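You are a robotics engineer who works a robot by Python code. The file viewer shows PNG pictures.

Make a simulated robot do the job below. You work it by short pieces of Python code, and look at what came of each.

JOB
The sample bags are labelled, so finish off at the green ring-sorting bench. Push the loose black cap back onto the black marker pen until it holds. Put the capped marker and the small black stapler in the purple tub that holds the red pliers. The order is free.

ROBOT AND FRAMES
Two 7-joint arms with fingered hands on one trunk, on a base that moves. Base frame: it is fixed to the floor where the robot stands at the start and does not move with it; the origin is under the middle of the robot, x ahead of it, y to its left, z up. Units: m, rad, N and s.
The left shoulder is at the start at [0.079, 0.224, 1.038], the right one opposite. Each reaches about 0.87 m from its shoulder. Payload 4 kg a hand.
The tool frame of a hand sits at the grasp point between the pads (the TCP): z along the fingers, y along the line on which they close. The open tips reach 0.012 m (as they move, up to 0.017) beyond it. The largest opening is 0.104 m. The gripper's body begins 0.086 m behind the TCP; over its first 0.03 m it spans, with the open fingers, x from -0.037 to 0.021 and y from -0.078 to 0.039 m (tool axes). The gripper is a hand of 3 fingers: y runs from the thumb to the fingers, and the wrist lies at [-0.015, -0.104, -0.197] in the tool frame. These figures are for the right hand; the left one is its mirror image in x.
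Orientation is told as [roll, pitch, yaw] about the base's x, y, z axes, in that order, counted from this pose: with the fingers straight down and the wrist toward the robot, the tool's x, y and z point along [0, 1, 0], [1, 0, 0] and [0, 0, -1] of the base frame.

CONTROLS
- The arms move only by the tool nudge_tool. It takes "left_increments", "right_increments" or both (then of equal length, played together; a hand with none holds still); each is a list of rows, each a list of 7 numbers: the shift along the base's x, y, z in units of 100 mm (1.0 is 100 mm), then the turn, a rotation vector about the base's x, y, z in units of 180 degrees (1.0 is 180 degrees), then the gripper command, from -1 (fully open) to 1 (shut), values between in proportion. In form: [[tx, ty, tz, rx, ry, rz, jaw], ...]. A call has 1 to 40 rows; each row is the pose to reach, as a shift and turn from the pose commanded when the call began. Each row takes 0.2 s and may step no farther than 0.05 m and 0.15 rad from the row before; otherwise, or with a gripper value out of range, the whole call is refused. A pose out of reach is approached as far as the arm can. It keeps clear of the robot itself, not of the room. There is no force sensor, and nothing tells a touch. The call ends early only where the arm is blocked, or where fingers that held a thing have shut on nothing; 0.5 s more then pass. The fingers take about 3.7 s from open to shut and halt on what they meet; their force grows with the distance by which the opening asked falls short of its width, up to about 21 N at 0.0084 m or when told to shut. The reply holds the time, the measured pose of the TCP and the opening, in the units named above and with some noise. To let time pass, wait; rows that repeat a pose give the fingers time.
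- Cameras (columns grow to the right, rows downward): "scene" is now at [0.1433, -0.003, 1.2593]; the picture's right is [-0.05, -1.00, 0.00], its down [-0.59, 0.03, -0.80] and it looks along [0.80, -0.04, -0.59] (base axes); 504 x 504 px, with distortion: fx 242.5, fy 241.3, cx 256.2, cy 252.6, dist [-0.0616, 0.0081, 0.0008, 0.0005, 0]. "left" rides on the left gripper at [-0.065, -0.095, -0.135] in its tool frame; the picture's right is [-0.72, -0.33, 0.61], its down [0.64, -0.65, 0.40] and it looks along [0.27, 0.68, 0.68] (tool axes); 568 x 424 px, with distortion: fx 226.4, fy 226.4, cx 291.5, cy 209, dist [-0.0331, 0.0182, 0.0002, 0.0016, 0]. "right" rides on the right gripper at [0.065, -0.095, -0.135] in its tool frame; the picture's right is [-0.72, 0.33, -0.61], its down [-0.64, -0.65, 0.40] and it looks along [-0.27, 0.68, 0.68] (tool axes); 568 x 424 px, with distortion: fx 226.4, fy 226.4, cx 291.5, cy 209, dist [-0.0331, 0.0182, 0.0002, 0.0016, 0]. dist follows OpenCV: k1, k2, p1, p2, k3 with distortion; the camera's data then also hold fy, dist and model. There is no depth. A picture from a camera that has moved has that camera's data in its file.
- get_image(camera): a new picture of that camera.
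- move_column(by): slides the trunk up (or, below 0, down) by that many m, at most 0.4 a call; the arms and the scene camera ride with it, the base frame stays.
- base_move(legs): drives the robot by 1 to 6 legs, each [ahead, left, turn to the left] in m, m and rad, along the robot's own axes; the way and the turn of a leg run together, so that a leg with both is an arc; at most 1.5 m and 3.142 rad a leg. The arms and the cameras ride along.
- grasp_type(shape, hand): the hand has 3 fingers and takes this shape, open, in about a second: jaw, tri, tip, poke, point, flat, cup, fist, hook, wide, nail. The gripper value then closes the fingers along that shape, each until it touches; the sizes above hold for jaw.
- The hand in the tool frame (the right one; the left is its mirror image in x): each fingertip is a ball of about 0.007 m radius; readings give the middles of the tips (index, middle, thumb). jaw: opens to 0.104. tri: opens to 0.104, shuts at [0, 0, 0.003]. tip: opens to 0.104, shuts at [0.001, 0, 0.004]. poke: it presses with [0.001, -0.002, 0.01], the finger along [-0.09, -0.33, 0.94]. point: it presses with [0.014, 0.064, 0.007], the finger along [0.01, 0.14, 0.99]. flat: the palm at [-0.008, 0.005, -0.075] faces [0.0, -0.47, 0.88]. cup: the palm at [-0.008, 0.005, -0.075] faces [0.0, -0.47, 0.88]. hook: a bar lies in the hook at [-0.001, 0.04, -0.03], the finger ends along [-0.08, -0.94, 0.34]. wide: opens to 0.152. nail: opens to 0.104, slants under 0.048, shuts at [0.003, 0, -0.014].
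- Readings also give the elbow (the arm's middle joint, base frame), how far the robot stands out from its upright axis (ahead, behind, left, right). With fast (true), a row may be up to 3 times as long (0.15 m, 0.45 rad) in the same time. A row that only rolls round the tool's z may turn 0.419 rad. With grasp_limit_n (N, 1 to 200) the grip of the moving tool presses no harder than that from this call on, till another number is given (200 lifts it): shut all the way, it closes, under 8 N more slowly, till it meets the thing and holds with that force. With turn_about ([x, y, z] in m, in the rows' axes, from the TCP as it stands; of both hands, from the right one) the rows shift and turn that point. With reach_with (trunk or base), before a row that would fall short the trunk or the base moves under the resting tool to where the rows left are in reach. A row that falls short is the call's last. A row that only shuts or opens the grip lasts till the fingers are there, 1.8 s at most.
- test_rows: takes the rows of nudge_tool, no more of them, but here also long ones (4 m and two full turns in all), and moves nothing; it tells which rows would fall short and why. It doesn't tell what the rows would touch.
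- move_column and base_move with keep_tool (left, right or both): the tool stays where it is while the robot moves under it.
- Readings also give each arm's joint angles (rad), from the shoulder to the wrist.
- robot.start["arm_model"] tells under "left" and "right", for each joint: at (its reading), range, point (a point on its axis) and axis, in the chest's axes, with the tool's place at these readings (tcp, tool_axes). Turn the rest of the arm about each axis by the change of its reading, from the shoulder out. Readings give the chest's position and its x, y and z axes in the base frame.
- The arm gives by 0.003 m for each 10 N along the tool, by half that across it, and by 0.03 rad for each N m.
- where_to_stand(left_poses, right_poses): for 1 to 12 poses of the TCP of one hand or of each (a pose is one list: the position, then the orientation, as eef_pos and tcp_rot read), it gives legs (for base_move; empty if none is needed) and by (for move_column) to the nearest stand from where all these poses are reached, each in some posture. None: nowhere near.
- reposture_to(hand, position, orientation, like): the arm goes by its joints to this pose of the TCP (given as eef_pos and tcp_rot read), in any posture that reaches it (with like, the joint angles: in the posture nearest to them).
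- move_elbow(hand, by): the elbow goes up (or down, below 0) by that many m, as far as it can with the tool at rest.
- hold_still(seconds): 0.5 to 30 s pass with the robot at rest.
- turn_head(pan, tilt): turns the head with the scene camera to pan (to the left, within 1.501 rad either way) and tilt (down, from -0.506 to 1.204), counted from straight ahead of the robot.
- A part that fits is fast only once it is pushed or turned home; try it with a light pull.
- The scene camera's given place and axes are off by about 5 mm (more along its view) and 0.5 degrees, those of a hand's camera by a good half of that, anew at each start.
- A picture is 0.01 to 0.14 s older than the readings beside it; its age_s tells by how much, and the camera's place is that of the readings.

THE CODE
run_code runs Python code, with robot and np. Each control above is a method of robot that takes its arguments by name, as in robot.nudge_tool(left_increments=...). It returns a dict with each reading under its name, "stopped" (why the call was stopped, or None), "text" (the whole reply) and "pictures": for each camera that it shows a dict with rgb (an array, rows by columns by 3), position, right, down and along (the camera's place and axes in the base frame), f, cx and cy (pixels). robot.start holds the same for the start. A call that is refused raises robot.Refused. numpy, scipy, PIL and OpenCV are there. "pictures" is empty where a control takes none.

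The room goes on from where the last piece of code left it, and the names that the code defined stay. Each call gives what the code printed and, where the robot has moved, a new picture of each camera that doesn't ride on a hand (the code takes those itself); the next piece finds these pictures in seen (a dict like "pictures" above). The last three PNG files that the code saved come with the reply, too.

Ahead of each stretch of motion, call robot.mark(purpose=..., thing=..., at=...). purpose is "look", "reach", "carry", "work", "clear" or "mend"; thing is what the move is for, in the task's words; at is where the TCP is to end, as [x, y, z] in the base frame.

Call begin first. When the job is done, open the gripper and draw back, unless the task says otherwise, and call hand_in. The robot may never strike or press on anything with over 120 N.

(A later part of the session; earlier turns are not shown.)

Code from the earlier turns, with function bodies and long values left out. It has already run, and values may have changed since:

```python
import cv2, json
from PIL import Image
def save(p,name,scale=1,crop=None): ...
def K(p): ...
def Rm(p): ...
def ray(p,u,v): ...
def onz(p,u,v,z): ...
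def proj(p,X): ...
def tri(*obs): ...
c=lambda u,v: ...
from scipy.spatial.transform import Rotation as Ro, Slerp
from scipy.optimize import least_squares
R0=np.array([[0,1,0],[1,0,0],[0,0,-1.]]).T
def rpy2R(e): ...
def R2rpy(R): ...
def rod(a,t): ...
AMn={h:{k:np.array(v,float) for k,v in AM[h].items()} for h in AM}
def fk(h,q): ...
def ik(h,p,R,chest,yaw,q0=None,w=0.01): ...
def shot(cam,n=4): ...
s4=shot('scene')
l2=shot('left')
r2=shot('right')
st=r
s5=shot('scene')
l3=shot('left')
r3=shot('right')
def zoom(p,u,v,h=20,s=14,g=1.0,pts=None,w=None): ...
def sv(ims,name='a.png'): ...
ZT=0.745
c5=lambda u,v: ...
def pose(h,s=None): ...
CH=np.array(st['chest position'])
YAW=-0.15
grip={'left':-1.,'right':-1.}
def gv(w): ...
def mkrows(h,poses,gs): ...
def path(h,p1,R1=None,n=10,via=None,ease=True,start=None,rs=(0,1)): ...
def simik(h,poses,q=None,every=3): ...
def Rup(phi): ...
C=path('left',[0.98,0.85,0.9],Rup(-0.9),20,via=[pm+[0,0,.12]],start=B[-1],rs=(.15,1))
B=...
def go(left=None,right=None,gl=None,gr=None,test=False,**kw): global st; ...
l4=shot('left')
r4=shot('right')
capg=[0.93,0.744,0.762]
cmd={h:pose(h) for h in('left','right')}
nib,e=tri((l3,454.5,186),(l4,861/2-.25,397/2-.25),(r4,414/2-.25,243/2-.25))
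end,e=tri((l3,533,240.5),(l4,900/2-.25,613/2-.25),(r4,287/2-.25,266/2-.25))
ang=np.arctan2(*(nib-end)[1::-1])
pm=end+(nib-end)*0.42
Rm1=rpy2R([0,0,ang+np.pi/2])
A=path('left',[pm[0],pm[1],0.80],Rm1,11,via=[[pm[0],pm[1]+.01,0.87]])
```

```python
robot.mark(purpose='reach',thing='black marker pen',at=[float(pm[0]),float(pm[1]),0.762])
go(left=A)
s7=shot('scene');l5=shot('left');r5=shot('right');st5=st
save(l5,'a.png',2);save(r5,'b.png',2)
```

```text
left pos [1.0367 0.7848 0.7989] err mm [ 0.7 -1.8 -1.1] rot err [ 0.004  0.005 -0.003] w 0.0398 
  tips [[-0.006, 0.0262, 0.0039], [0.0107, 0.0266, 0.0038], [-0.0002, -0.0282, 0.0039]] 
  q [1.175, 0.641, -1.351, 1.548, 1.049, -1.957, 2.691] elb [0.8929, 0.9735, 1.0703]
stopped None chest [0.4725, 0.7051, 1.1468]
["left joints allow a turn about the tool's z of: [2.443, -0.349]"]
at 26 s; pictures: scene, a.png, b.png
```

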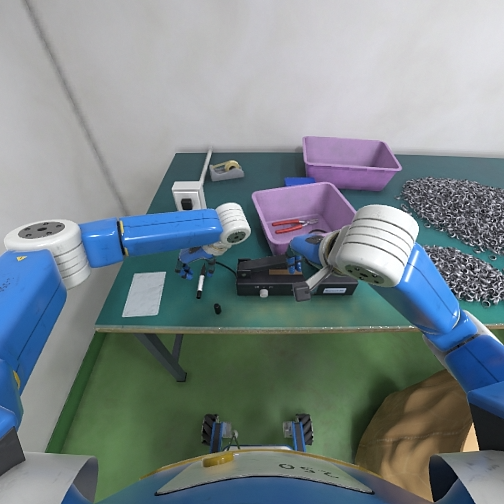

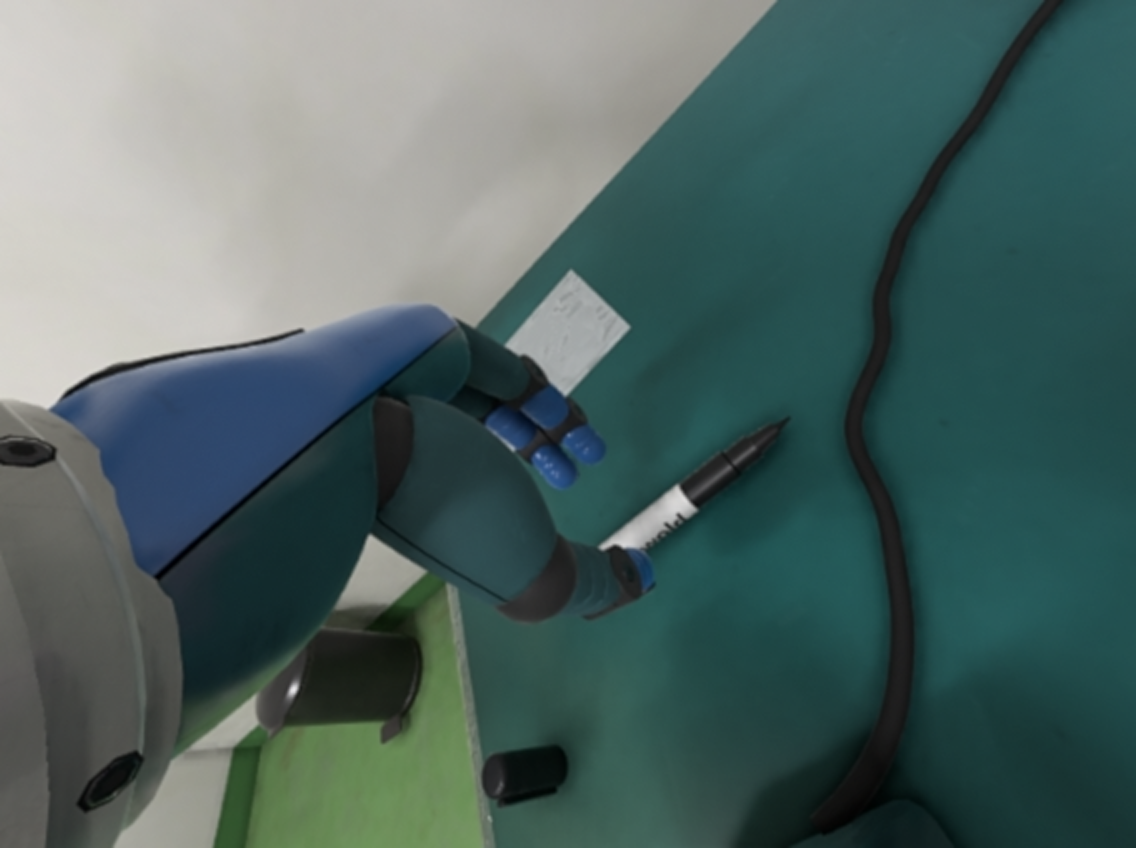

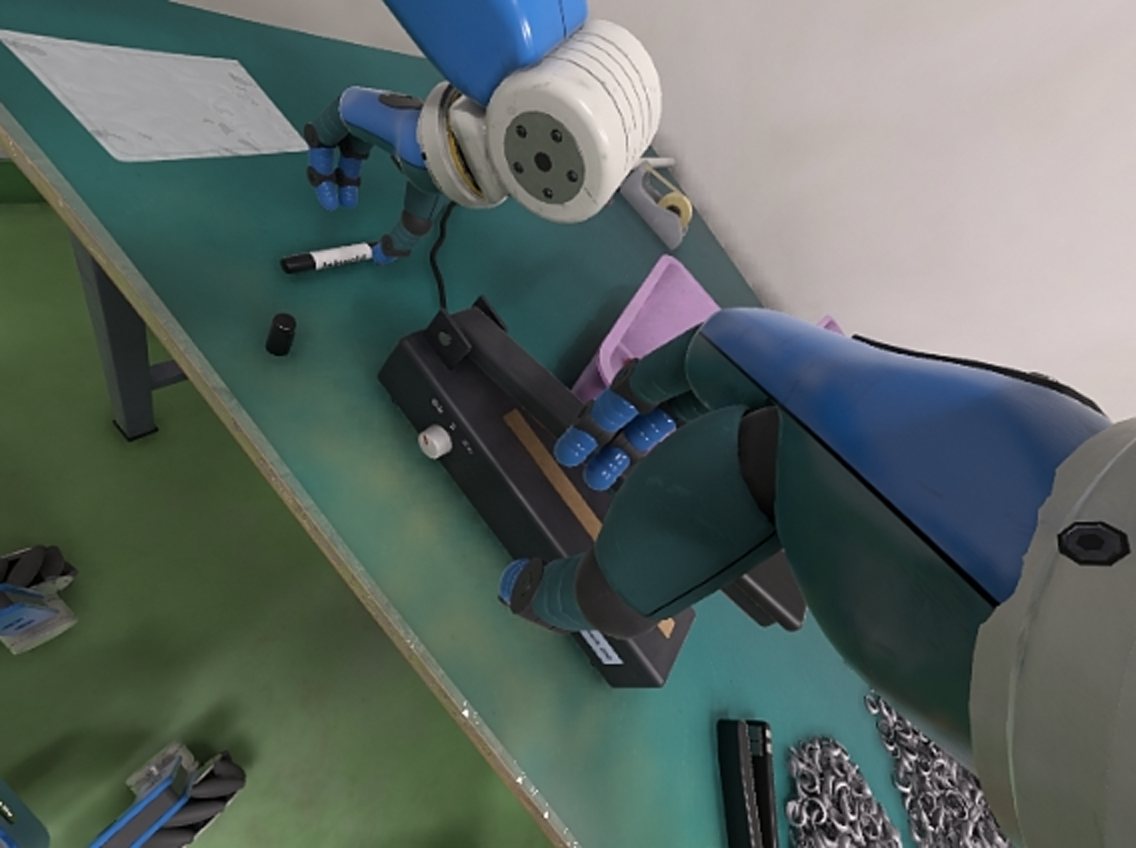

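```python
IM=dict(l2=l2,l3=l3,l4=l4,l5=l5,r2=r2,r3=r3,r4=r4,r5=r5,s4=s4,s5=s5,s7=s7)
h2=lambda u,v:(u/2-.25,v/2-.25);h25=lambda u,v:(u/2.5-.3,v/2.5-.3)
OB={
'bagFR':dict(l2=h2(868,541),l3=h2(819,483),l4=h2(694,467),l5=h2(631,327),r4=h2(312,150),s5=c5(224,407),s4=h25(458,773)),
'bagFL':dict(l2=h2(806,590),l3=h2(736,553),l4=h2(590,492),l5=h2(571,269),r4=h2(237,60),s5=c5(99,413),s4=h25(394,777)),
'tcorner':dict(l2=h2(877,772),l3=h2(818,815),l4=h2(517,716)),
'tfar':dict(l2=h2(578,312),l3=h2(511,251),l4=h2(612,48),r2=h2(347,113),r4=h2(617,95),s4=h25(464,475)),
'flFL':dict(l2=h2(735,420),l3=h2(664,346),l4=h2(667,239),r2=h2(143,262),r3=h2(128,105),r4=h2(483,133),s5=c5(261,190)),
'flFR':dict(l2=h2(801,366),l3=h2(745,274),l4=h2(799,175),r2=h2(233,329),r3=h2(252,209),r4=h2(539,211),s5=c5(401,189)),
'flBR':dict(l3=h2(722,255),l4=h2(793,139),r2=h2(261,313),r3=h2(289,194),r4=h2(560,208),s5=c5(406,156)),
'strip':dict(r4=h2(503,417),s5=c5(638,418)),
'nib':dict(l2=h2(935,464),l3=(454.5,186),l4=h2(861,397),l5=h2(790,417),r2=h2(59,448),r4=h2(414,243)),
'cap':dict(r4=(142.3,160.6),s5=(216.3,305.3),l5=h2(492,777)),
'hole':dict(l3=h2(728,270),l4=h2(785,160),r2=h2(244,316),r3=h2(266,196),r4=h2(548,205)),
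}
def refine(p,uv,w=3):
    g=cv2.resize(p['rgb'][...,0],None,fx=4,fy=4,interpolation=cv2.INTER_CUBIC)
    c=np.array([[[(uv[0]+.5)*4-.5,(uv[1]+.5)*4-.5]]],np.float32)
    c=cv2.cornerSubPix(g,c,(w*4,w*4),(3,3),(3,50,.001))[0,0];c=(c+.5)/4-.5
    return tuple(map(float,c))
rows=[]
for n,o in OB.items():
    t=[]
    for k,uv in o.items():
        z=zoom(IM[k],*uv,8,8,.7,pts=[uv]);cv2.putText(z,n+' '+k,(30,122),0,.4,(255,255,255));t.append(z)
    t+= [np.zeros_like(t[0])]*(7-len(t));rows.append(np.hstack(t))
Image.fromarray(np.vstack(rows)).save('a.png')
def tipsw(h,s):
    p,R=pose(h,s);return p+np.array(s[h+'_fingertips'])@R.T
def ball(p,c,r=.007):
    d=c-p['position'];d/=np.linalg.norm(d);a=np.cross(d,[0,0,1]);a/=np.linalg.norm(a);b=np.cross(d,a);t=np.linspace(0,6.283,40)
    return proj(p,np.vstack([c,c+r*(np.outer(np.cos(t),a)+np.outer(np.sin(t),b))]))
sv([zoom(l5,300,255,50,6,.7,np.vstack([ball(l5,c) for c in tipsw('left',st5)])),zoom(r5,285,258,50,6,.7,np.vstack([ball(r5,c) for c in tipsw('right',st5)]))],'b.png')
sv([zoom(r5,178,112,30,10,.7,np.vstack([ball(r5,c) for c in tipsw('left',st5)])),zoom(l5,262,387,30,10,.5)],'c.png')
```

```text
at 26 s; pictures: a.png, b.png, c.png
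```

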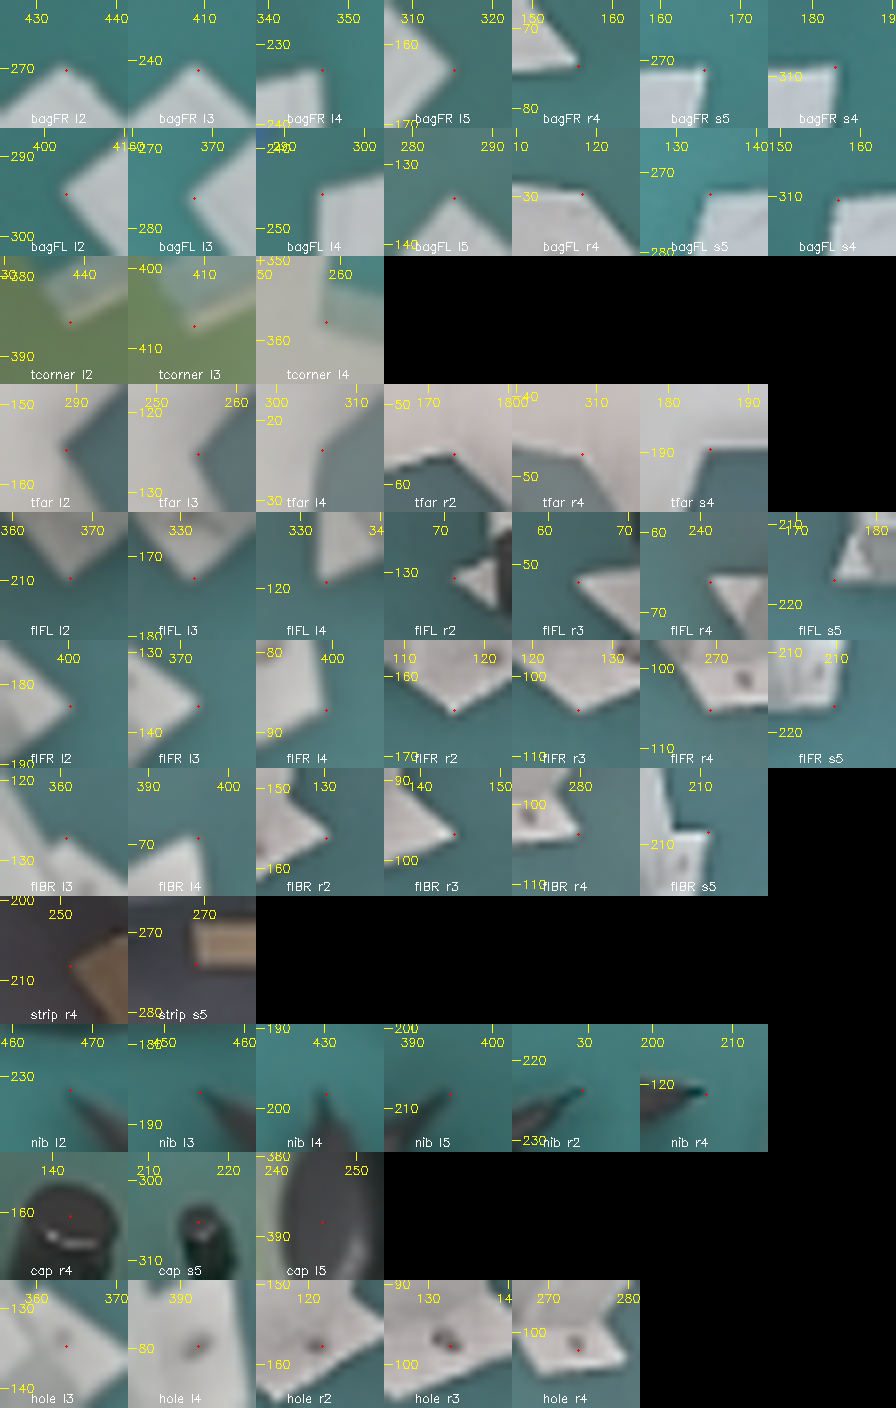

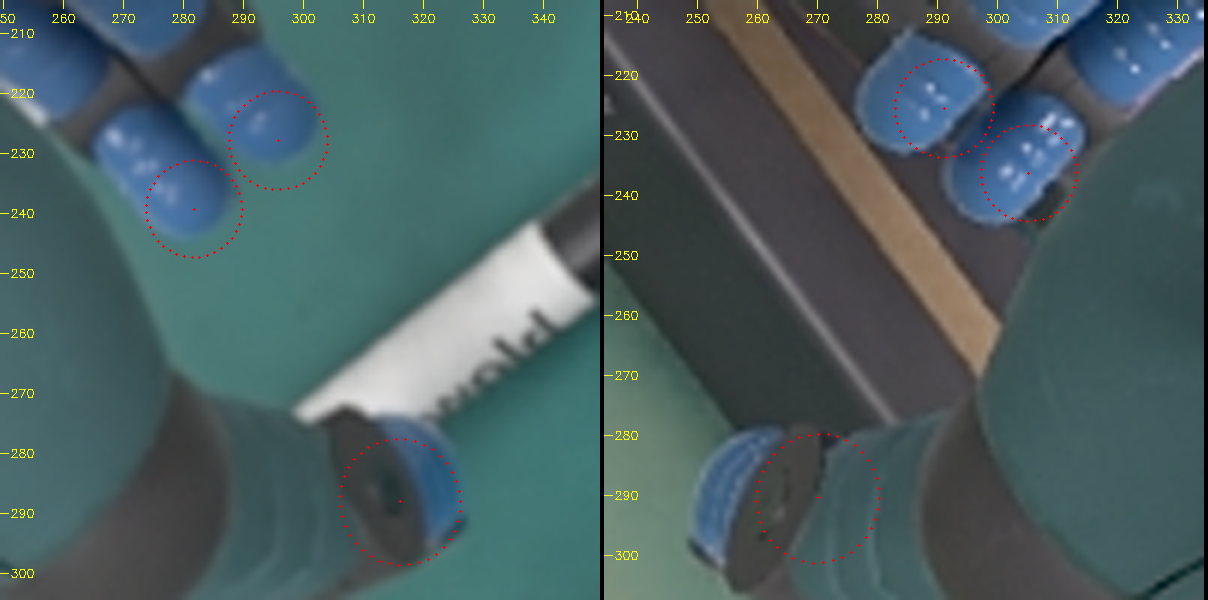

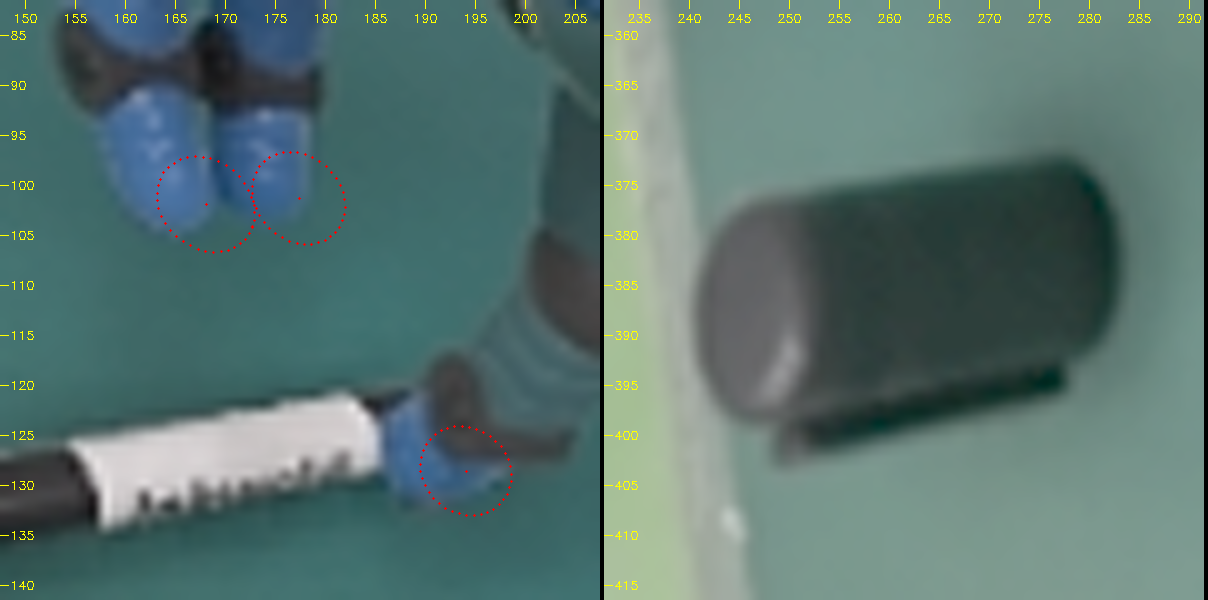

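```python
OB.pop('tcorner');OB['hole']={k:(u-.3,v-.4) for k,(u,v) in OB['hole'].items()};OB['cap']['l5']=(246.2,387.7)
KN=[]  # image, X, uv, sigma
TL=tipsw('left',st5);TR=tipsw('right',st5)
for k,T,uv,sg in[('l5',TL,[(295.2,224.8),(280,236.8),(316,284)],[1,1,1.5]),('r5',TR,[(284.3,225.3),(299,236.8),(260,290)],[1,1,1.5]),('r5',TL,[(174.3,100),(164.8,100.5),(190.3,128)],[1,1,1])]:
    for X,u,s in zip(T,uv,sg): KN.append((k,X,u,s))
def corr(p,x):
    q=dict(p);R=Rm(p);U,_,Vt=np.linalg.svd(R);R=U@Vt
    q['position']=np.array(p['position'])+R.T@x[:3];R2=cv2.Rodrigues(np.array(x[3:6],float))[0]@R
    q['right'],q['down'],q['along']=R2
    if len(x)>6: q['f']=p['f']*(1+x[6]);q['fy']=p['fy']*(1+x[6])
    return q
def BA(fs=0.004):
    names=list(OB);ks=list(IM);X0=np.array([tri(*[(IM[k],*uv) for k,uv in OB[n].items()])[0] for n in names])
    def un(z): return {c:z[i*7:i*7+7] for i,c in enumerate('lrs')},dict(zip(ks,z[21:21+6*len(ks)].reshape(-1,6))),z[21+6*len(ks):].reshape(-1,3)
    def f(z,rep=False):
        C,E,X=un(z);P0={k:corr(IM[k],C[k[0]]) for k in ks};P={k:corr(P0[k],E[k]) for k in ks};r=[]
        for n,x in zip(names,X):
            e=[(proj(P[k],x)[0]-uv) for k,uv in OB[n].items()];r+=[a/.5 for a in e]
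            if rep: print(n,x,np.linalg.norm(e,axis=1).round(1))
        for k,x,uv,s in KN:
            e=proj(P0[k],x)[0]-uv;r.append(e/s)
            if rep: print(k,e.round(1),end=' ')
        for c in C: r.append(C[c]/(np.array([.003,.003,.005,.006,.006,.006,fs])*(1.6 if c=='s' else 1)))
        for k in ks: r.append(E[k]/np.array([.0005]*3+[.0015]*3))
        return np.concatenate(r)
    s=least_squares(f,np.r_[np.zeros(21+6*len(ks)),X0.ravel()],x_scale=.003);f(s.x,True)
    sd=un(np.sqrt(np.diag(np.linalg.inv(s.jac.T@s.jac))));C,E,X=un(s.x);print('\n',s.cost,C,'\nsd',sd[0],dict(zip(names,sd[2])))
    return C,dict(zip(names,X))
CAL,PT=BA()
```

```text
bagFR [1.0998 0.8987 0.7486] [0.  0.2 0.3 0.1 0.2 0.3 0.1]
bagFL [1.1058 0.9978 0.7494] [0.1 0.2 0.5 0.2 0.2 0.3 0.1]
tfar [1.918  0.9271 0.752 ] [0.3 0.3 0.3 0.5 0.5 0.1]
flFL [1.3612 0.8876 0.7513] [0.  0.2 0.2 0.3 0.2 0.3 0.5]
flFR [1.3422 0.7574 0.7512] [0.2 0.4 0.3 0.2 0.2 0.2 0.5]
flBR [1.391  0.7495 0.753 ] [0.6 0.1 0.6 0.2 0.3 0.1]
strip [0.9896 0.5934 0.8208] [0.  0.1]
nib [1.1106 0.7768 0.7555] [0.4 0.4 0.4 0.1 0.2 0.5]
cap [0.9353 0.7436 0.7839] [0.2 0.2 0.1]
hole [1.3703 0.762  0.7522] [0.4 0.6 0.1 0.3 0.1]
l5 [-0.3 -0.1] l5 [ 0.8 -0.3] l5 [-0.5  1.1] r5 [0.2 0. ] r5 [-0.1 -0.5] r5 [1.4 0.7] r5 [-0.2  0.5] r5 [-0.2  0.6] r5 [ 0.3 -0.1] 
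 19.127508744738787 {'l': array([ 0.0019,  0.0035,  0.003 , -0.0029,  0.0046, -0.0059, -0.0005]), 'r': array([ 0.0055,  0.0009,  0.0015, -0.003 , -0.0005,  0.0045,  0.0014]), 's': array([-0.0012, -0.0025,  0.0019, -0.0106, -0.0009,  0.0001,  0.0019])} 
sd {'l': array([0.0007, 0.0008, 0.0015, 0.003 , 0.0026, 0.0026, 0.0033]), 'r': array([0.0007, 0.0009, 0.0017, 0.003 , 0.0026, 0.0021, 0.0034]), 's': array([0.0033, 0.0029, 0.0049, 0.0035, 0.004 , 0.004 , 0.0053])} {'bagFR': array([0.0008, 0.001 , 0.0014]), 'bagFL': array([0.0009, 0.0013, 0.0015]), 'tfar': array([0.0063, 0.0031, 0.0041]), 'flFL': array([0.0018, 0.0015, 0.0021]), 'flFR': array([0.0017, 0.0012, 0.0021]), 'flBR': array([0.0021, 0.0013, 0.0023]), 'strip': array([0.0113, 0.0014, 0.014 ]), 'nib': array([0.0007, 0.0008, 0.0015]), 'cap': array([0.0009, 0.0008, 0.0011]), 'hole': array([0.002 , 0.0012, 0.0023])}
at 26 s; pictures: none, as the robot has not moved
```

```python
cc=lambda p,c:corr(p,CAL[c])
L3,L4,L5,R4,R5=cc(l3,'l'),cc(l4,'l'),cc(l5,'l'),cc(r4,'r'),cc(r5,'r')
nib=PT['nib'];end,e=tri((L3,533,240.5),(L4,*h2(900,613)),(R4,*h2(287,266)));print(end,e)
ax=(nib-end)/np.linalg.norm(nib-end);ang=np.arctan2(ax[1],ax[0]);print(ax,ang,np.linalg.norm(nib-end))
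def unroll(p,o,a,s0=-.14,s1=.01,w=.018,res=.000125,g=.6):
    # picture resampled on the plane through the axis that faces the camera
    v=o-p['position'];n=np.cross(a,v);n/=np.linalg.norm(n)
    S,T=np.meshgrid(np.arange(s0,s1,res),np.arange(-w,w,res));X=o+S[...,None]*a+T[...,None]*n
    uv=proj(p,X.reshape(-1,3)).reshape(*S.shape,2).astype(np.float32)
    im=cv2.remap(((p['rgb']/255.)**g*255).astype(np.uint8),uv[...,0],uv[...,1],cv2.INTER_CUBIC);H=im.shape[0]
    for s in np.arange(np.ceil(s0*100)/100,s1,.01):
        x=int((s-s0)/res);cv2.line(im,(x,0),(x,12),(255,255,0));cv2.putText(im,str(int(round(s*1e3))),(x-12,26),0,.4,(255,255,0))
    for t in(-.008,0,.008): im[int((t+w)/res),::6]=(255,0,0)
    return im,n
Image.fromarray(np.vstack([unroll(p,nib,ax)[0] for p in(L3,L4,L5,R4)])).save('a.png')
```

```text
[0.9849 0.7961 0.7561] [0.0005, 0.0012, 0.001]
[ 0.9884 -0.1521 -0.0039] -0.15269479258506036 0.1272097444817822
at 26 s; pictures: a.png
```

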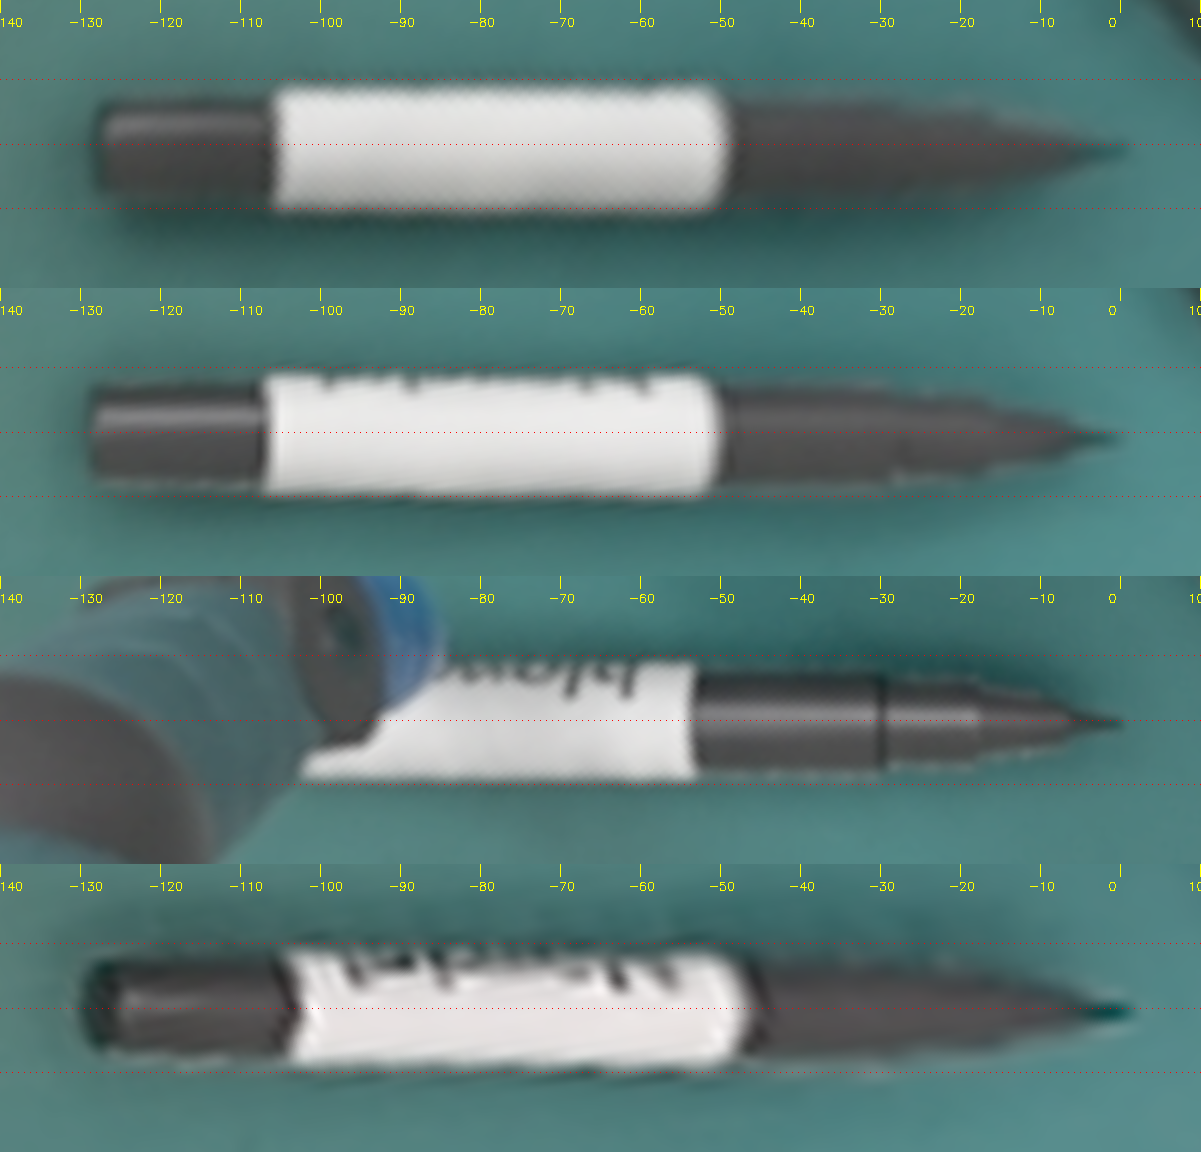

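```python
pm=nib-0.076*ax;Rm1=rpy2R([0,0,ang+np.pi/2]);pg=np.array([pm[0],pm[1]+.001,0.7595]);print(pg)
go(left=path('left',pg,Rm1,5),gl=gv(0.03))
l6=shot('left');r6=shot('right');L6,R6=cc(l6,'l'),cc(r6,'r');print(tipsw('left',st))
sv([zoom(L6,330,225,70,5,.7,np.vstack([ball(L6,c) for c in tipsw('left',st)])),zoom(R6,205,130,70,5,.7)])
```

```text
[1.0355 0.7894 0.7595]
left pos [1.0374 0.789  0.7623] err mm [ 1.9 -0.4  2.8] rot err [0.003 0.005 0.003] w 0.0302 
  tips [[-0.0057, 0.0213, 0.0043], [0.0107, 0.0218, 0.0021], [-0.0004, -0.0227, 0.0032]] 
  q [1.164, 0.614, -1.44, 1.485, 1.044, -1.855, 2.704] elb [0.8906, 0.969, 1.0633]
stopped None chest [0.4707, 0.7036, 1.1459]
["left joints allow a turn about the tool's z of: [6.283, -0.524]"]
[[1.0462 0.8092 0.758 ]
 [1.0301 0.8122 0.7603]
 [1.0344 0.7665 0.7591]]
at 27 s; pictures: scene, a.png
```

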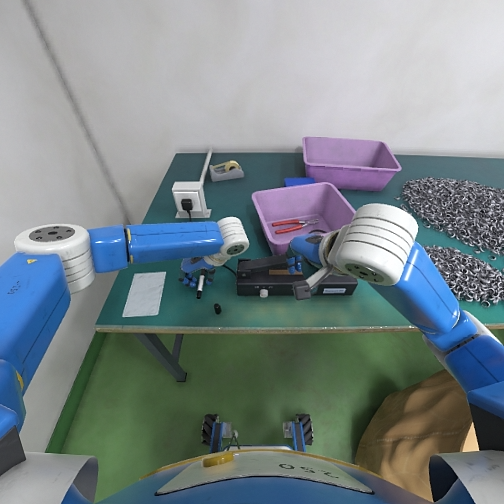

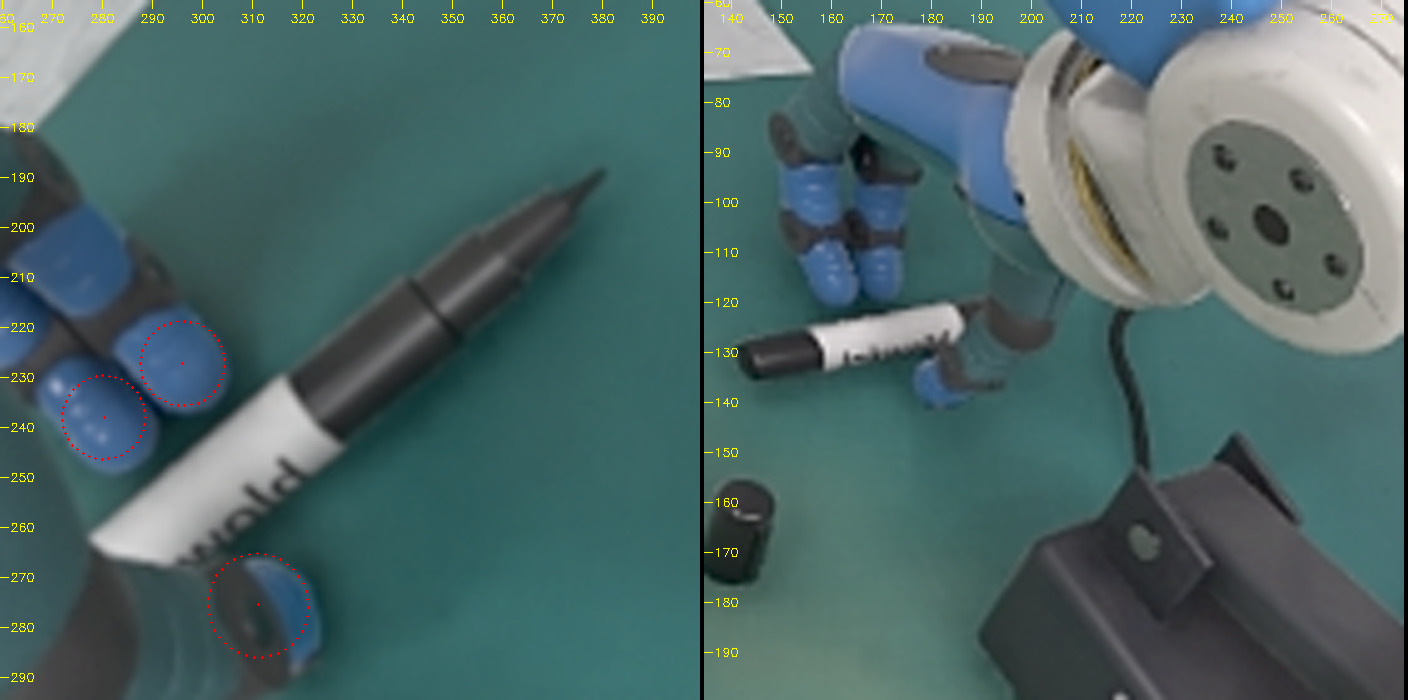

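```python
pg2=pg+[0,0,.002]
go(left=[(pg2,Rm1)]*3,gl=[gv(.024),1,1])
l7=shot('left');r7=shot('right');L7,R7=cc(l7,'l'),cc(r7,'r');print(tipsw('left',st))
sv([zoom(L7,330,225,70,5,.7),zoom(R7,180,130,44,8,.7)])
```

```text
left pos [1.0356 0.7891 0.762 ] err mm [ 0.1 -0.3  0.5] rot err [0.006 0.005 0.004] w 0.0143 
  tips [[-0.0058, 0.0131, 0.0026], [0.0109, 0.0134, 0.0035], [0.0005, -0.0081, 0.0007]] 
  q [1.166, 0.614, -1.44, 1.489, 1.045, -1.859, 2.704] elb [0.8906, 0.969, 1.0633]
stopped None chest [0.4711, 0.7039, 1.1458]
["left joints allow a turn about the tool's z of: [6.283, -0.524]"]
[[1.0433 0.8012 0.7594]
 [1.0268 0.804  0.7586]
 [1.0339 0.7812 0.7613]]
at 29 s; pictures: scene, a.png
```

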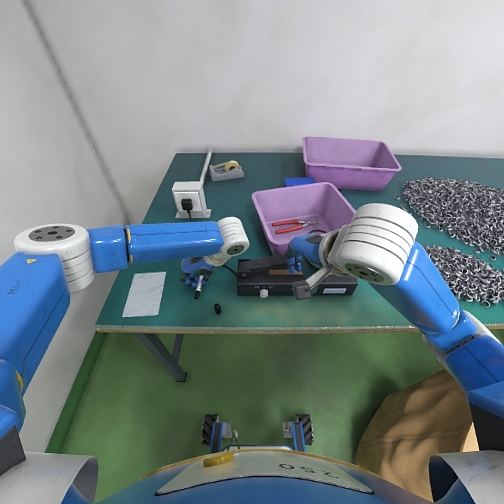

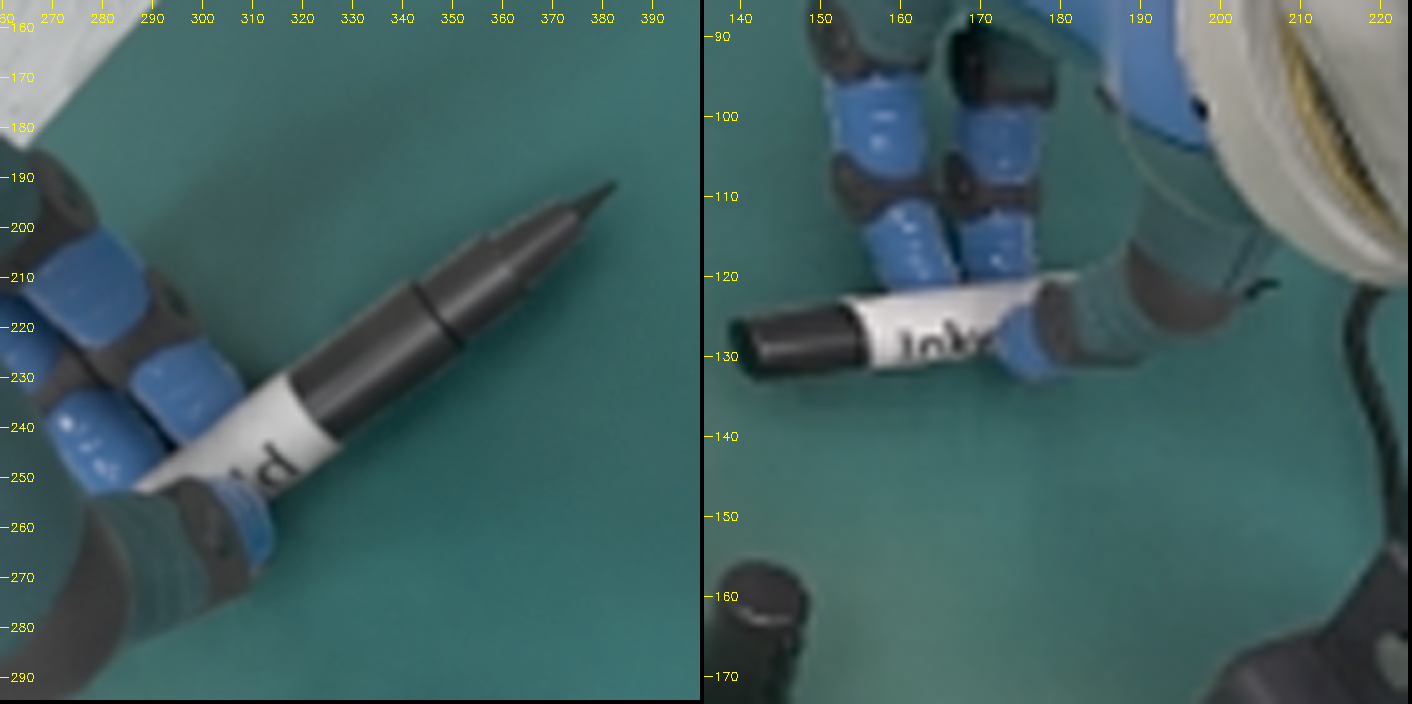

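```python
CH=np.array(st['chest position'])
qL0=np.array(st['left_joint angles']);qR0,*_=ik('right',[0.935,0.744,0.775],rpy2R([0,0,0.3]),CH,YAW,st['right_joint angles']);print(qR0)
def margin(h,q):
    lo,hi=AMn[h]['range'].T;return np.minimum(q-lo,hi-q).min()
res=[]
for pos in([0.98,0.72,0.93],[0.97,0.78,0.90]):
 for yl in(0.3,-0.2,-0.6):
  for roll in(-0.7,-1.0,-1.3):
    # left: pitch about the marker, then raise the nib, then yaw
    for pit in(0,-0.6,-1.1):
        RL=Ro.from_euler('yxz',[pit,roll,yl]).as_matrix()@R0;d=-RL[:,0]
        qL,e1,e2,_=ik('left',pos,RL,CH,YAW,qL0)
        if margin('left',qL)<.2: continue
        for yr in(0.3,0.9):
            a=np.cross([0,0,1],d);RR=rod(a/np.linalg.norm(a),np.arccos(d[2]))@rpy2R([0,0,yr])
            qR,e3,e4,_=ik('right',np.array(pos)+.09*d,RR,CH,YAW,qR0)
            cl=RL@[0,-.095,-.138];cr=RR@[.065,-.095,0];az=np.degrees(np.arccos(cl@cr/np.linalg.norm(cl)/np.linalg.norm(cr)))
            if margin('right',qR)>.2: res.append((np.abs(qL-qL0).sum()+np.abs(qR-qR0).sum(),pos,yl,roll,pit,yr,round(az),qL.round(2),qR.round(2)))
res.sort(key=lambda a:a[0])
for a in [a for a in res if a[6]>55][:22]: print(*a)
```

```text
[ 0.6087  0.2148 -1.0141  1.8429  0.1763 -1.4546  0.8325]
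6.252040061419126 [0.97, 0.78, 0.9] -0.6 -1.3 0 0.3 73 [ 1.    1.31 -1.59  1.69  0.27  0.78  2.27] [ 0.82  0.16 -0.72  2.09  0.33 -1.67  0.85]
7.208361707890866 [0.97, 0.78, 0.9] -0.6 -1.3 0 0.9 107 [ 1.    1.31 -1.59  1.69  0.27  0.78  2.27] [ 0.86  0.33 -0.68  2.03  0.79 -1.33  0.3 ]
7.636548372826367 [0.97, 0.78, 0.9] -0.6 -1.0 0 0.3 73 [ 0.21  0.74 -0.13  1.82  1.72 -1.19  0.2 ] [ 0.56  0.29 -0.74  2.28  0.19 -1.32  0.9 ]
7.938453927995461 [0.98, 0.72, 0.93] -0.2 -1.0 0 0.9 84 [ 0.91  1.39 -1.29  2.17  0.44 -0.16  2.12] [ 0.57  0.39 -0.32  2.04  1.14 -1.2  -0.02]
7.971178983222436 [0.98, 0.72, 0.93] -0.6 -1.3 0 0.3 73 [ 0.27  0.44 -0.03  1.72  1.69 -1.3   0.3 ] [ 0.84  0.29 -0.58  2.16  0.49 -1.7   0.79]
8.000481316758565 [0.97, 0.78, 0.9] -0.2 -1.3 0 0.9 84 [ 0.47  1.39 -1.05  2.    0.55  0.3   1.97] [ 0.85  0.3  -0.61  1.95  0.89 -1.35  0.25]
8.144294186244116 [0.98, 0.72, 0.93] -0.2 -0.7 0 0.9 84 [ 1.18  1.39 -1.44  2.25  0.71 -0.46  1.85] [ 0.32  0.21 -0.14  2.    1.32 -1.12 -0.36]
8.252089294138177 [0.98, 0.72, 0.93] -0.6 -0.7 -0.6 0.9 73 [ 0.68  1.34 -1.15  2.3  -0.44 -0.46  2.43] [ 0.63  0.99 -0.88  2.25  0.36 -0.22  0.81]
8.628877146967797 [0.97, 0.78, 0.9] -0.2 -0.7 0 0.9 84 [ 1.16  1.53 -1.58  2.25  0.57 -0.28  1.89] [ 0.31  0.26 -0.37  2.    1.25 -0.89 -0.31]
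8.785565887953457 [0.98, 0.72, 0.93] -0.6 -0.7 0 0.9 107 [ 0.52  0.99 -0.5   1.99  1.5  -0.95  0.52] [ 0.63  0.99 -0.88  2.25  0.36 -0.22  0.81]
8.825385643807458 [0.97, 0.78, 0.9] -0.6 -1.3 -0.6 0.9 73 [ 0.01  1.13 -0.54  2.06  0.36  0.14  1.86] [ 0.86  0.33 -0.68  2.03  0.79 -1.33  0.3 ]
8.843881464163502 [0.98, 0.72, 0.93] -0.6 -1.3 -0.6 0.9 73 [ 0.14  1.02 -0.58  2.12  0.23 -0.07  1.98] [ 0.84  0.42 -0.52  2.06  0.94 -1.4   0.2 ]
8.855440281975422 [0.97, 0.78, 0.9] -0.6 -0.7 0 0.9 107 [ 0.28  0.92 -0.25  1.98  1.53 -1.09  0.32] [ 0.56  0.75 -0.92  2.22  0.25 -0.34  0.72]
8.921833792366613 [0.98, 0.72, 0.93] -0.6 -1.3 0 0.9 107 [ 0.27  0.44 -0.03  1.72  1.69 -1.3   0.3 ] [ 0.84  0.42 -0.52  2.06  0.94 -1.4   0.2 ]
9.155589508991643 [0.98, 0.72, 0.93] -0.2 -1.3 0 0.9 84 [ 0.07  0.65 -0.19  2.03  1.47 -0.72  0.65] [ 0.83  0.37 -0.45  1.97  1.02 -1.44  0.16]
9.16110956055366 [0.97, 0.78, 0.9] -0.6 -1.0 0 0.9 107 [ 0.21  0.74 -0.13  1.82  1.72 -1.19  0.2 ] [ 0.7   0.58 -0.78  2.2   0.68 -0.86  0.4 ]
9.233124272937891 [0.98, 0.72, 0.93] -0.6 -1.0 0 0.9 107 [ 0.33  0.66 -0.19  1.85  1.59 -1.18  0.37] [ 0.61  0.62 -0.54  2.22  0.93 -0.95  0.17]
9.286322882633309 [0.97, 0.78, 0.9] -0.6 -0.7 -0.6 0.9 73 [ 0.1   1.28 -0.6   2.24 -0.17 -0.2   1.97] [ 0.56  0.75 -0.92  2.22  0.25 -0.34  0.72]
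9.442046506500274 [0.98, 0.72, 0.93] -0.6 -1.0 -0.6 0.9 73 [ 0.25  1.13 -0.67  2.21 -0.02 -0.23  2.06] [ 0.61  0.62 -0.54  2.22  0.93 -0.95  0.17]
9.472680365147864 [0.97, 0.78, 0.9] -0.6 -1.0 -0.6 0.9 73 [ 0.02  1.18 -0.51  2.15  0.16 -0.02  1.84] [ 0.7   0.58 -0.78  2.2   0.68 -0.86  0.4 ]
9.885722348091381 [0.97, 0.78, 0.9] -0.2 -1.0 0 0.9 84 [ 0.13  1.18 -0.43  2.11  1.5  -0.45  0.75] [ 0.61  0.41 -0.55  2.03  1.01 -1.02  0.12]
at 29 s; pictures: none, as the robot has not moved
```

```python
cap=PT['cap'];ims=[]
for p in(L5,L7,R4,cc(s5,'s')):
    im,n=unroll(p,cap,np.array([0,0,1.]),-.05,.02,.018);ims.append(im);print(n)
Image.fromarray(np.vstack([np.hstack(ims[:2]),np.hstack(ims[2:])])).save('a.png')
RL=Ro.from_euler('yxz',[0,-1.05,-0.3]).as_matrix()@R0;print(RL)
A=path('left',[1.0,0.92,0.90],RL,22,via=[pg2+[0,0,.08],[1.03,0.83,0.89]],rs=(.12,1));simik('left',A,every=2)
B=[cmd['right']]*12+path('right',[cap[0],cap[1],0.825],rpy2R([0,0,0.3]),10,via=[[0.89,0.69,0.93]]);simik('right',B[12:])
go(left=A,right=B,test=True)
```

```text
[-0.3854 -0.9228  0.    ]
[-0.3697 -0.9292  0.    ]
[-0.6193  0.7852  0.    ]
[-0.1673  0.9859  0.    ]
[[ 0.147   0.9553 -0.2563]
 [ 0.4753 -0.2955 -0.8287]
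 [-0.8674 -0.     -0.4976]]
0 [1.035 0.789 0.768] [ 1.16  0.63 -1.44  1.5   1.05 -1.86  2.7 ] 0.0 0.0 elb [0.89 0.97 1.07] wr [1.   0.69 0.96]
2 [1.035 0.79  0.783] [ 1.19  0.65 -1.43  1.53  1.07 -1.88  2.71] 0.0 0.0 elb [0.89 0.97 1.08] wr [1.   0.69 0.98]
4 [1.035 0.793 0.801] [ 1.19  0.75 -1.42  1.69  1.03 -1.82  2.68] 0.0 0.0 elb [0.89 1.   1.09] wr [0.99 0.71 1.  ]
6 [1.034 0.799 0.821] [ 1.18  0.9  -1.4   1.89  0.95 -1.68  2.61] 0.0 0.0 elb [0.87 1.05 1.11] wr [0.96 0.75 1.03]
8 [1.032 0.808 0.84 ] [ 1.14  1.08 -1.38  2.06  0.85 -1.47  2.51] 0.0 0.0 elb [0.85 1.1  1.13] wr [0.94 0.8  1.04]
10 [1.029 0.821 0.857] [ 1.08  1.28 -1.36  2.17  0.77 -1.18  2.38] 0.0 0.0 elb [0.81 1.14 1.15] wr [0.92 0.86 1.05]
12 [1.025 0.837 0.871] [ 1.01  1.46 -1.35  2.2   0.73 -0.81  2.23] 0.0 0.0 elb [0.76 1.18 1.17] wr [0.91 0.92 1.05]
14 [1.02  0.856 0.883] [ 0.97  1.59 -1.4   2.16  0.78 -0.41  2.03] 0.0 0.0 elb [0.73 1.2  1.19] wr [0.92 0.98 1.04]
16 [1.014 0.876 0.891] [ 0.74  1.64 -1.21  2.05  1.73 -0.15  0.92] 0.0 0.002 elb [0.71 1.21 1.18] wr [0.92 1.03 1.02]
18 [1.008 0.896 0.896] [ 0.15  1.48 -0.52  1.9   2.33 -0.43  0.12] 0.0 0.0 elb [0.67 1.22 1.11] wr [0.94 1.08 1.01]
20 [1.002 0.913 0.899] [ 0.06  1.36 -0.35  1.77  2.45 -0.66 -0.14] 0.0 0.0 elb [0.66 1.22 1.07] wr [0.95 1.11 0.99]
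21 [1.   0.92 0.9 ] [ 0.05  1.33 -0.32  1.72  2.49 -0.75 -0.21] 0.0 0.0 elb [0.65 1.21 1.06] wr [0.95 1.12 0.99]
0 [0.869 0.578 0.954] [ 0.63  0.52 -0.56  2.48  0.57 -2.    0.86] 0.0 0.0 elb [0.7  0.32 0.94] wr [0.77 0.55 1.15]
3 [0.887 0.648 0.926] [ 0.7   0.39 -0.76  2.33  0.43 -1.92  0.9 ] 0.0 0.0 elb [0.73 0.36 0.93] wr [0.79 0.61 1.12]
6 [0.913 0.711 0.874] [ 0.72  0.29 -0.91  2.11  0.32 -1.74  0.89] 0.0 0.0 elb [0.73 0.4  0.93] wr [0.82 0.67 1.07]
9 [0.935 0.744 0.825] [ 0.7   0.23 -0.98  1.92  0.26 -1.57  0.86] 0.0 0.0 elb [0.73 0.42 0.92] wr [0.84 0.7  1.02]
every row is in reach
left fingertips at the last pose, as now bent (base frame): [[1.012, 0.91, 0.904], [1.015, 0.918, 0.889], [0.993, 0.921, 0.899]]
right fingertips at the last pose, as now bent (base frame): [[0.959, 0.757, 0.822], [0.965, 0.741, 0.821], [0.905, 0.734, 0.823]]
at 29 s; pictures: scene, a.png
```

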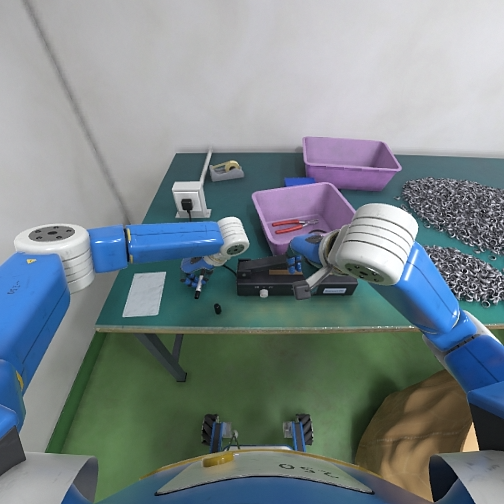

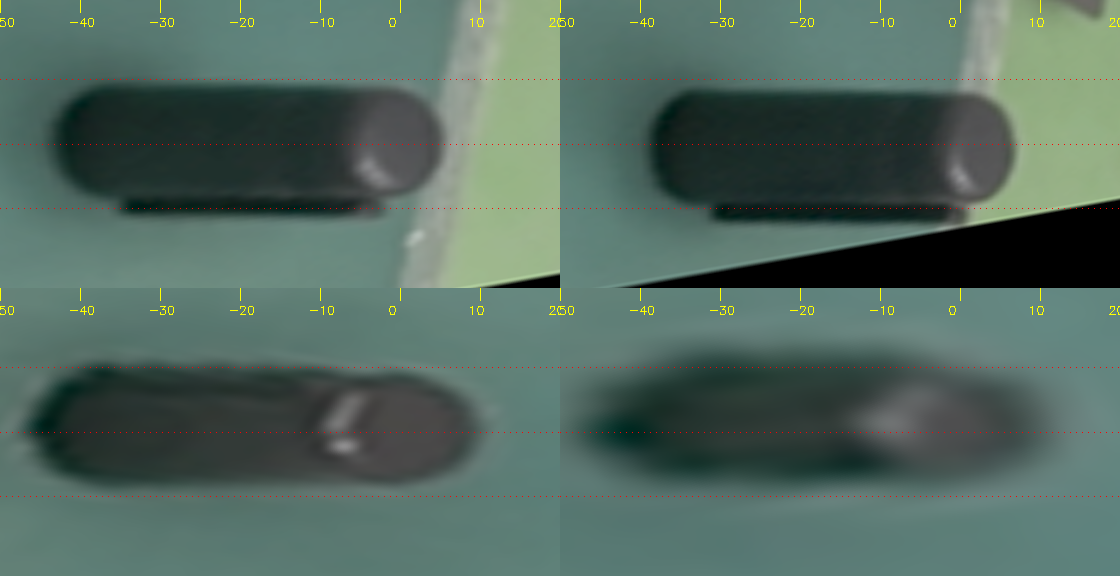

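```python
import time;t0=time.time();res=[]
pos=np.array([1.01,0.85,0.88])
for tilt,azd in[(0.3,-1.7),(0.5,-1.3),(0.5,-1.8),(0.7,-1.2),(0.7,-1.6),(0.9,-1.2),(0.9,-1.6)]:
    d=np.array([np.sin(tilt)*np.cos(azd),np.sin(tilt)*np.sin(azd),np.cos(tilt)])
    for pit in(0.2,-0.2,-0.6):
        RLc=Ro.from_euler('yxz',[pit,-(np.pi/2-tilt),azd+np.pi/2]).as_matrix()@R0
        q=qL0;tr=0;m6=9;mm=9
        for p,R in path('left',pos,RLc,9,via=[pg2+[0,0,.09]],rs=(.1,1)):
            q2=ik('left',p,R,CH,YAW,q)[0];tr+=np.abs(q2-q).sum();q=q2;m6=min(m6,abs(q[5]));mm=min(mm,margin('left',q))
        yr=0.9;a=np.cross([0,0,1],d);RR=rod(a/np.linalg.norm(a),tilt)@rpy2R([0,0,yr]);qR=ik('right',pos+.1*d,RR,CH,YAW,qR0)[0]
        cl=RLc@[0,-.095,-.138];cr=RR@[.065,-.095,0];az=np.degrees(np.arccos(cl@cr/np.linalg.norm(cl)/np.linalg.norm(cr)))
        print(tilt,azd,pit,'travel',round(tr,1),'m6',round(m6,2),round(mm,2),'az',round(az),q.round(2),qR.round(2))
print(time.time()-t0)
```

```text
0.3 -1.7 0.2 travel 6.5 m6 0.11 0.14 az 92 [ 0.9   1.42 -1.55  1.67  0.43  0.69  2.2 ] [ 0.94  0.14 -0.66  1.68  0.85 -1.24  0.2 ]
0.3 -1.7 -0.2 travel 8.7 m6 0.06 0.0 az 69 [-0.07  1.14 -0.38  1.93 -0.5   0.2   2.79] [ 0.94  0.14 -0.66  1.68  0.85 -1.24  0.2 ]
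0.3 -1.7 -0.6 travel 8.5 m6 0.31 0.0 az 46 [-0.2   0.98 -0.38  2.11 -0.91 -0.31  3.  ] [ 0.94  0.14 -0.66  1.68  0.85 -1.24  0.2 ]
0.5 -1.3 0.2 travel 6.6 m6 0.04 0.14 az 69 [ 0.31  1.49 -0.84  2.06 -0.05 -0.04  2.65] [ 0.85  0.09 -0.49  1.54  1.05 -1.22  0.03]
0.5 -1.3 -0.2 travel 6.5 m6 0.68 0.0 az 46 [ 0.27  1.43 -0.93  2.26 -0.54 -0.68  3.  ] [ 0.85  0.09 -0.49  1.54  1.05 -1.22  0.03]
0.5 -1.3 -0.6 travel 5.2 m6 1.37 0.0 az 23 [ 0.51  1.24 -1.3   2.3  -0.68 -1.37  3.  ] [ 0.85  0.09 -0.49  1.54  1.05 -1.22  0.03]
0.5 -1.8 0.2 travel 10.6 m6 0.34 0.14 az 97 [ 0.3   1.2  -0.52  1.67  2.31 -0.79 -0.02] [ 0.79  0.26 -0.68  1.81  0.88 -0.99  0.18]
0.5 -1.8 -0.2 travel 7.7 m6 0.08 0.14 az 74 [ 0.14  1.37 -0.62  1.96 -0.23  0.16  2.54] [ 0.79  0.26 -0.68  1.81  0.88 -0.99  0.18]
0.5 -1.8 -0.6 travel 8.3 m6 0.34 0.0 az 51 [-0.09  1.2  -0.51  2.13 -0.92 -0.34  3.  ] [ 0.79  0.26 -0.68  1.81  0.88 -0.99  0.18]
0.7 -1.2 0.2 travel 5.2 m6 0.32 0.14 az 63 [ 0.76  1.6  -1.28  2.19  0.19 -0.32  2.53] [ 0.78  0.03 -0.34  1.42  1.18 -1.23 -0.11]
0.7 -1.2 -0.2 travel 4.7 m6 1.0 0.06 az 40 [ 0.91  1.49 -1.58  2.37 -0.3  -1.    2.94] [ 0.78  0.03 -0.34  1.42  1.18 -1.23 -0.11]
0.7 -1.2 -0.6 travel 4.0 m6 1.7 0.0 az 17 [ 1.    1.18 -1.79  2.34 -0.42 -1.7   3.  ] [ 0.78  0.03 -0.34  1.42  1.18 -1.23 -0.11]
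0.7 -1.6 0.2 travel 9.1 m6 0.22 0.14 az 86 [ 0.52  1.48 -0.91  1.93  2.11 -0.36  0.35] [ 0.63  0.18 -0.51  1.72  1.11 -0.95 -0.08]
0.7 -1.6 -0.2 travel 6.4 m6 0.36 0.06 az 63 [ 0.62  1.58 -1.22  2.19 -0.53 -0.36  2.95] [ 0.63  0.18 -0.51  1.72  1.11 -0.95 -0.08]
0.7 -1.6 -0.6 travel 5.8 m6 1.04 0.0 az 40 [ 0.72  1.44 -1.51  2.29 -0.73 -1.04  3.  ] [ 0.63  0.18 -0.51  1.72  1.11 -0.95 -0.08]
0.9 -1.2 0.2 travel 4.4 m6 0.52 0.14 az 63 [ 0.98  1.58 -1.41  2.23  0.61 -0.52  2.15] [ 0.7  -0.03 -0.21  1.32  1.3  -1.24 -0.26]
0.9 -1.2 -0.2 travel 4.1 m6 1.09 0.12 az 40 [ 1.04  1.46 -1.61  2.4  -0.04 -1.09  2.68] [ 0.7  -0.03 -0.21  1.32  1.3  -1.24 -0.26]
0.9 -1.2 -0.6 travel 3.7 m6 1.77 0.07 az 17 [ 1.23  1.13 -1.98  2.36 -0.23 -1.77  2.94] [ 0.7  -0.03 -0.21  1.32  1.3  -1.24 -0.26]
0.9 -1.6 0.2 travel 6.7 m6 0.34 0.14 az 86 [ 0.98  1.56 -1.38  2.02  1.68 -0.34  0.82] [ 0.46  0.05 -0.35  1.67  1.26 -0.96 -0.37]
0.9 -1.6 -0.2 travel 5.3 m6 0.48 0.14 az 63 [ 0.9   1.6  -1.46  2.26 -0.14 -0.48  2.52] [ 0.46  0.05 -0.35  1.67  1.26 -0.96 -0.37]
0.9 -1.6 -0.6 travel 4.9 m6 1.17 0.14 az 40 [ 1.07  1.43 -1.87  2.34 -0.61 -1.17  2.86] [ 0.46  0.05 -0.35  1.67  1.26 -0.96 -0.37]
2.5114901065826416
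at 29 s; pictures: none, as the robot has not moved
```

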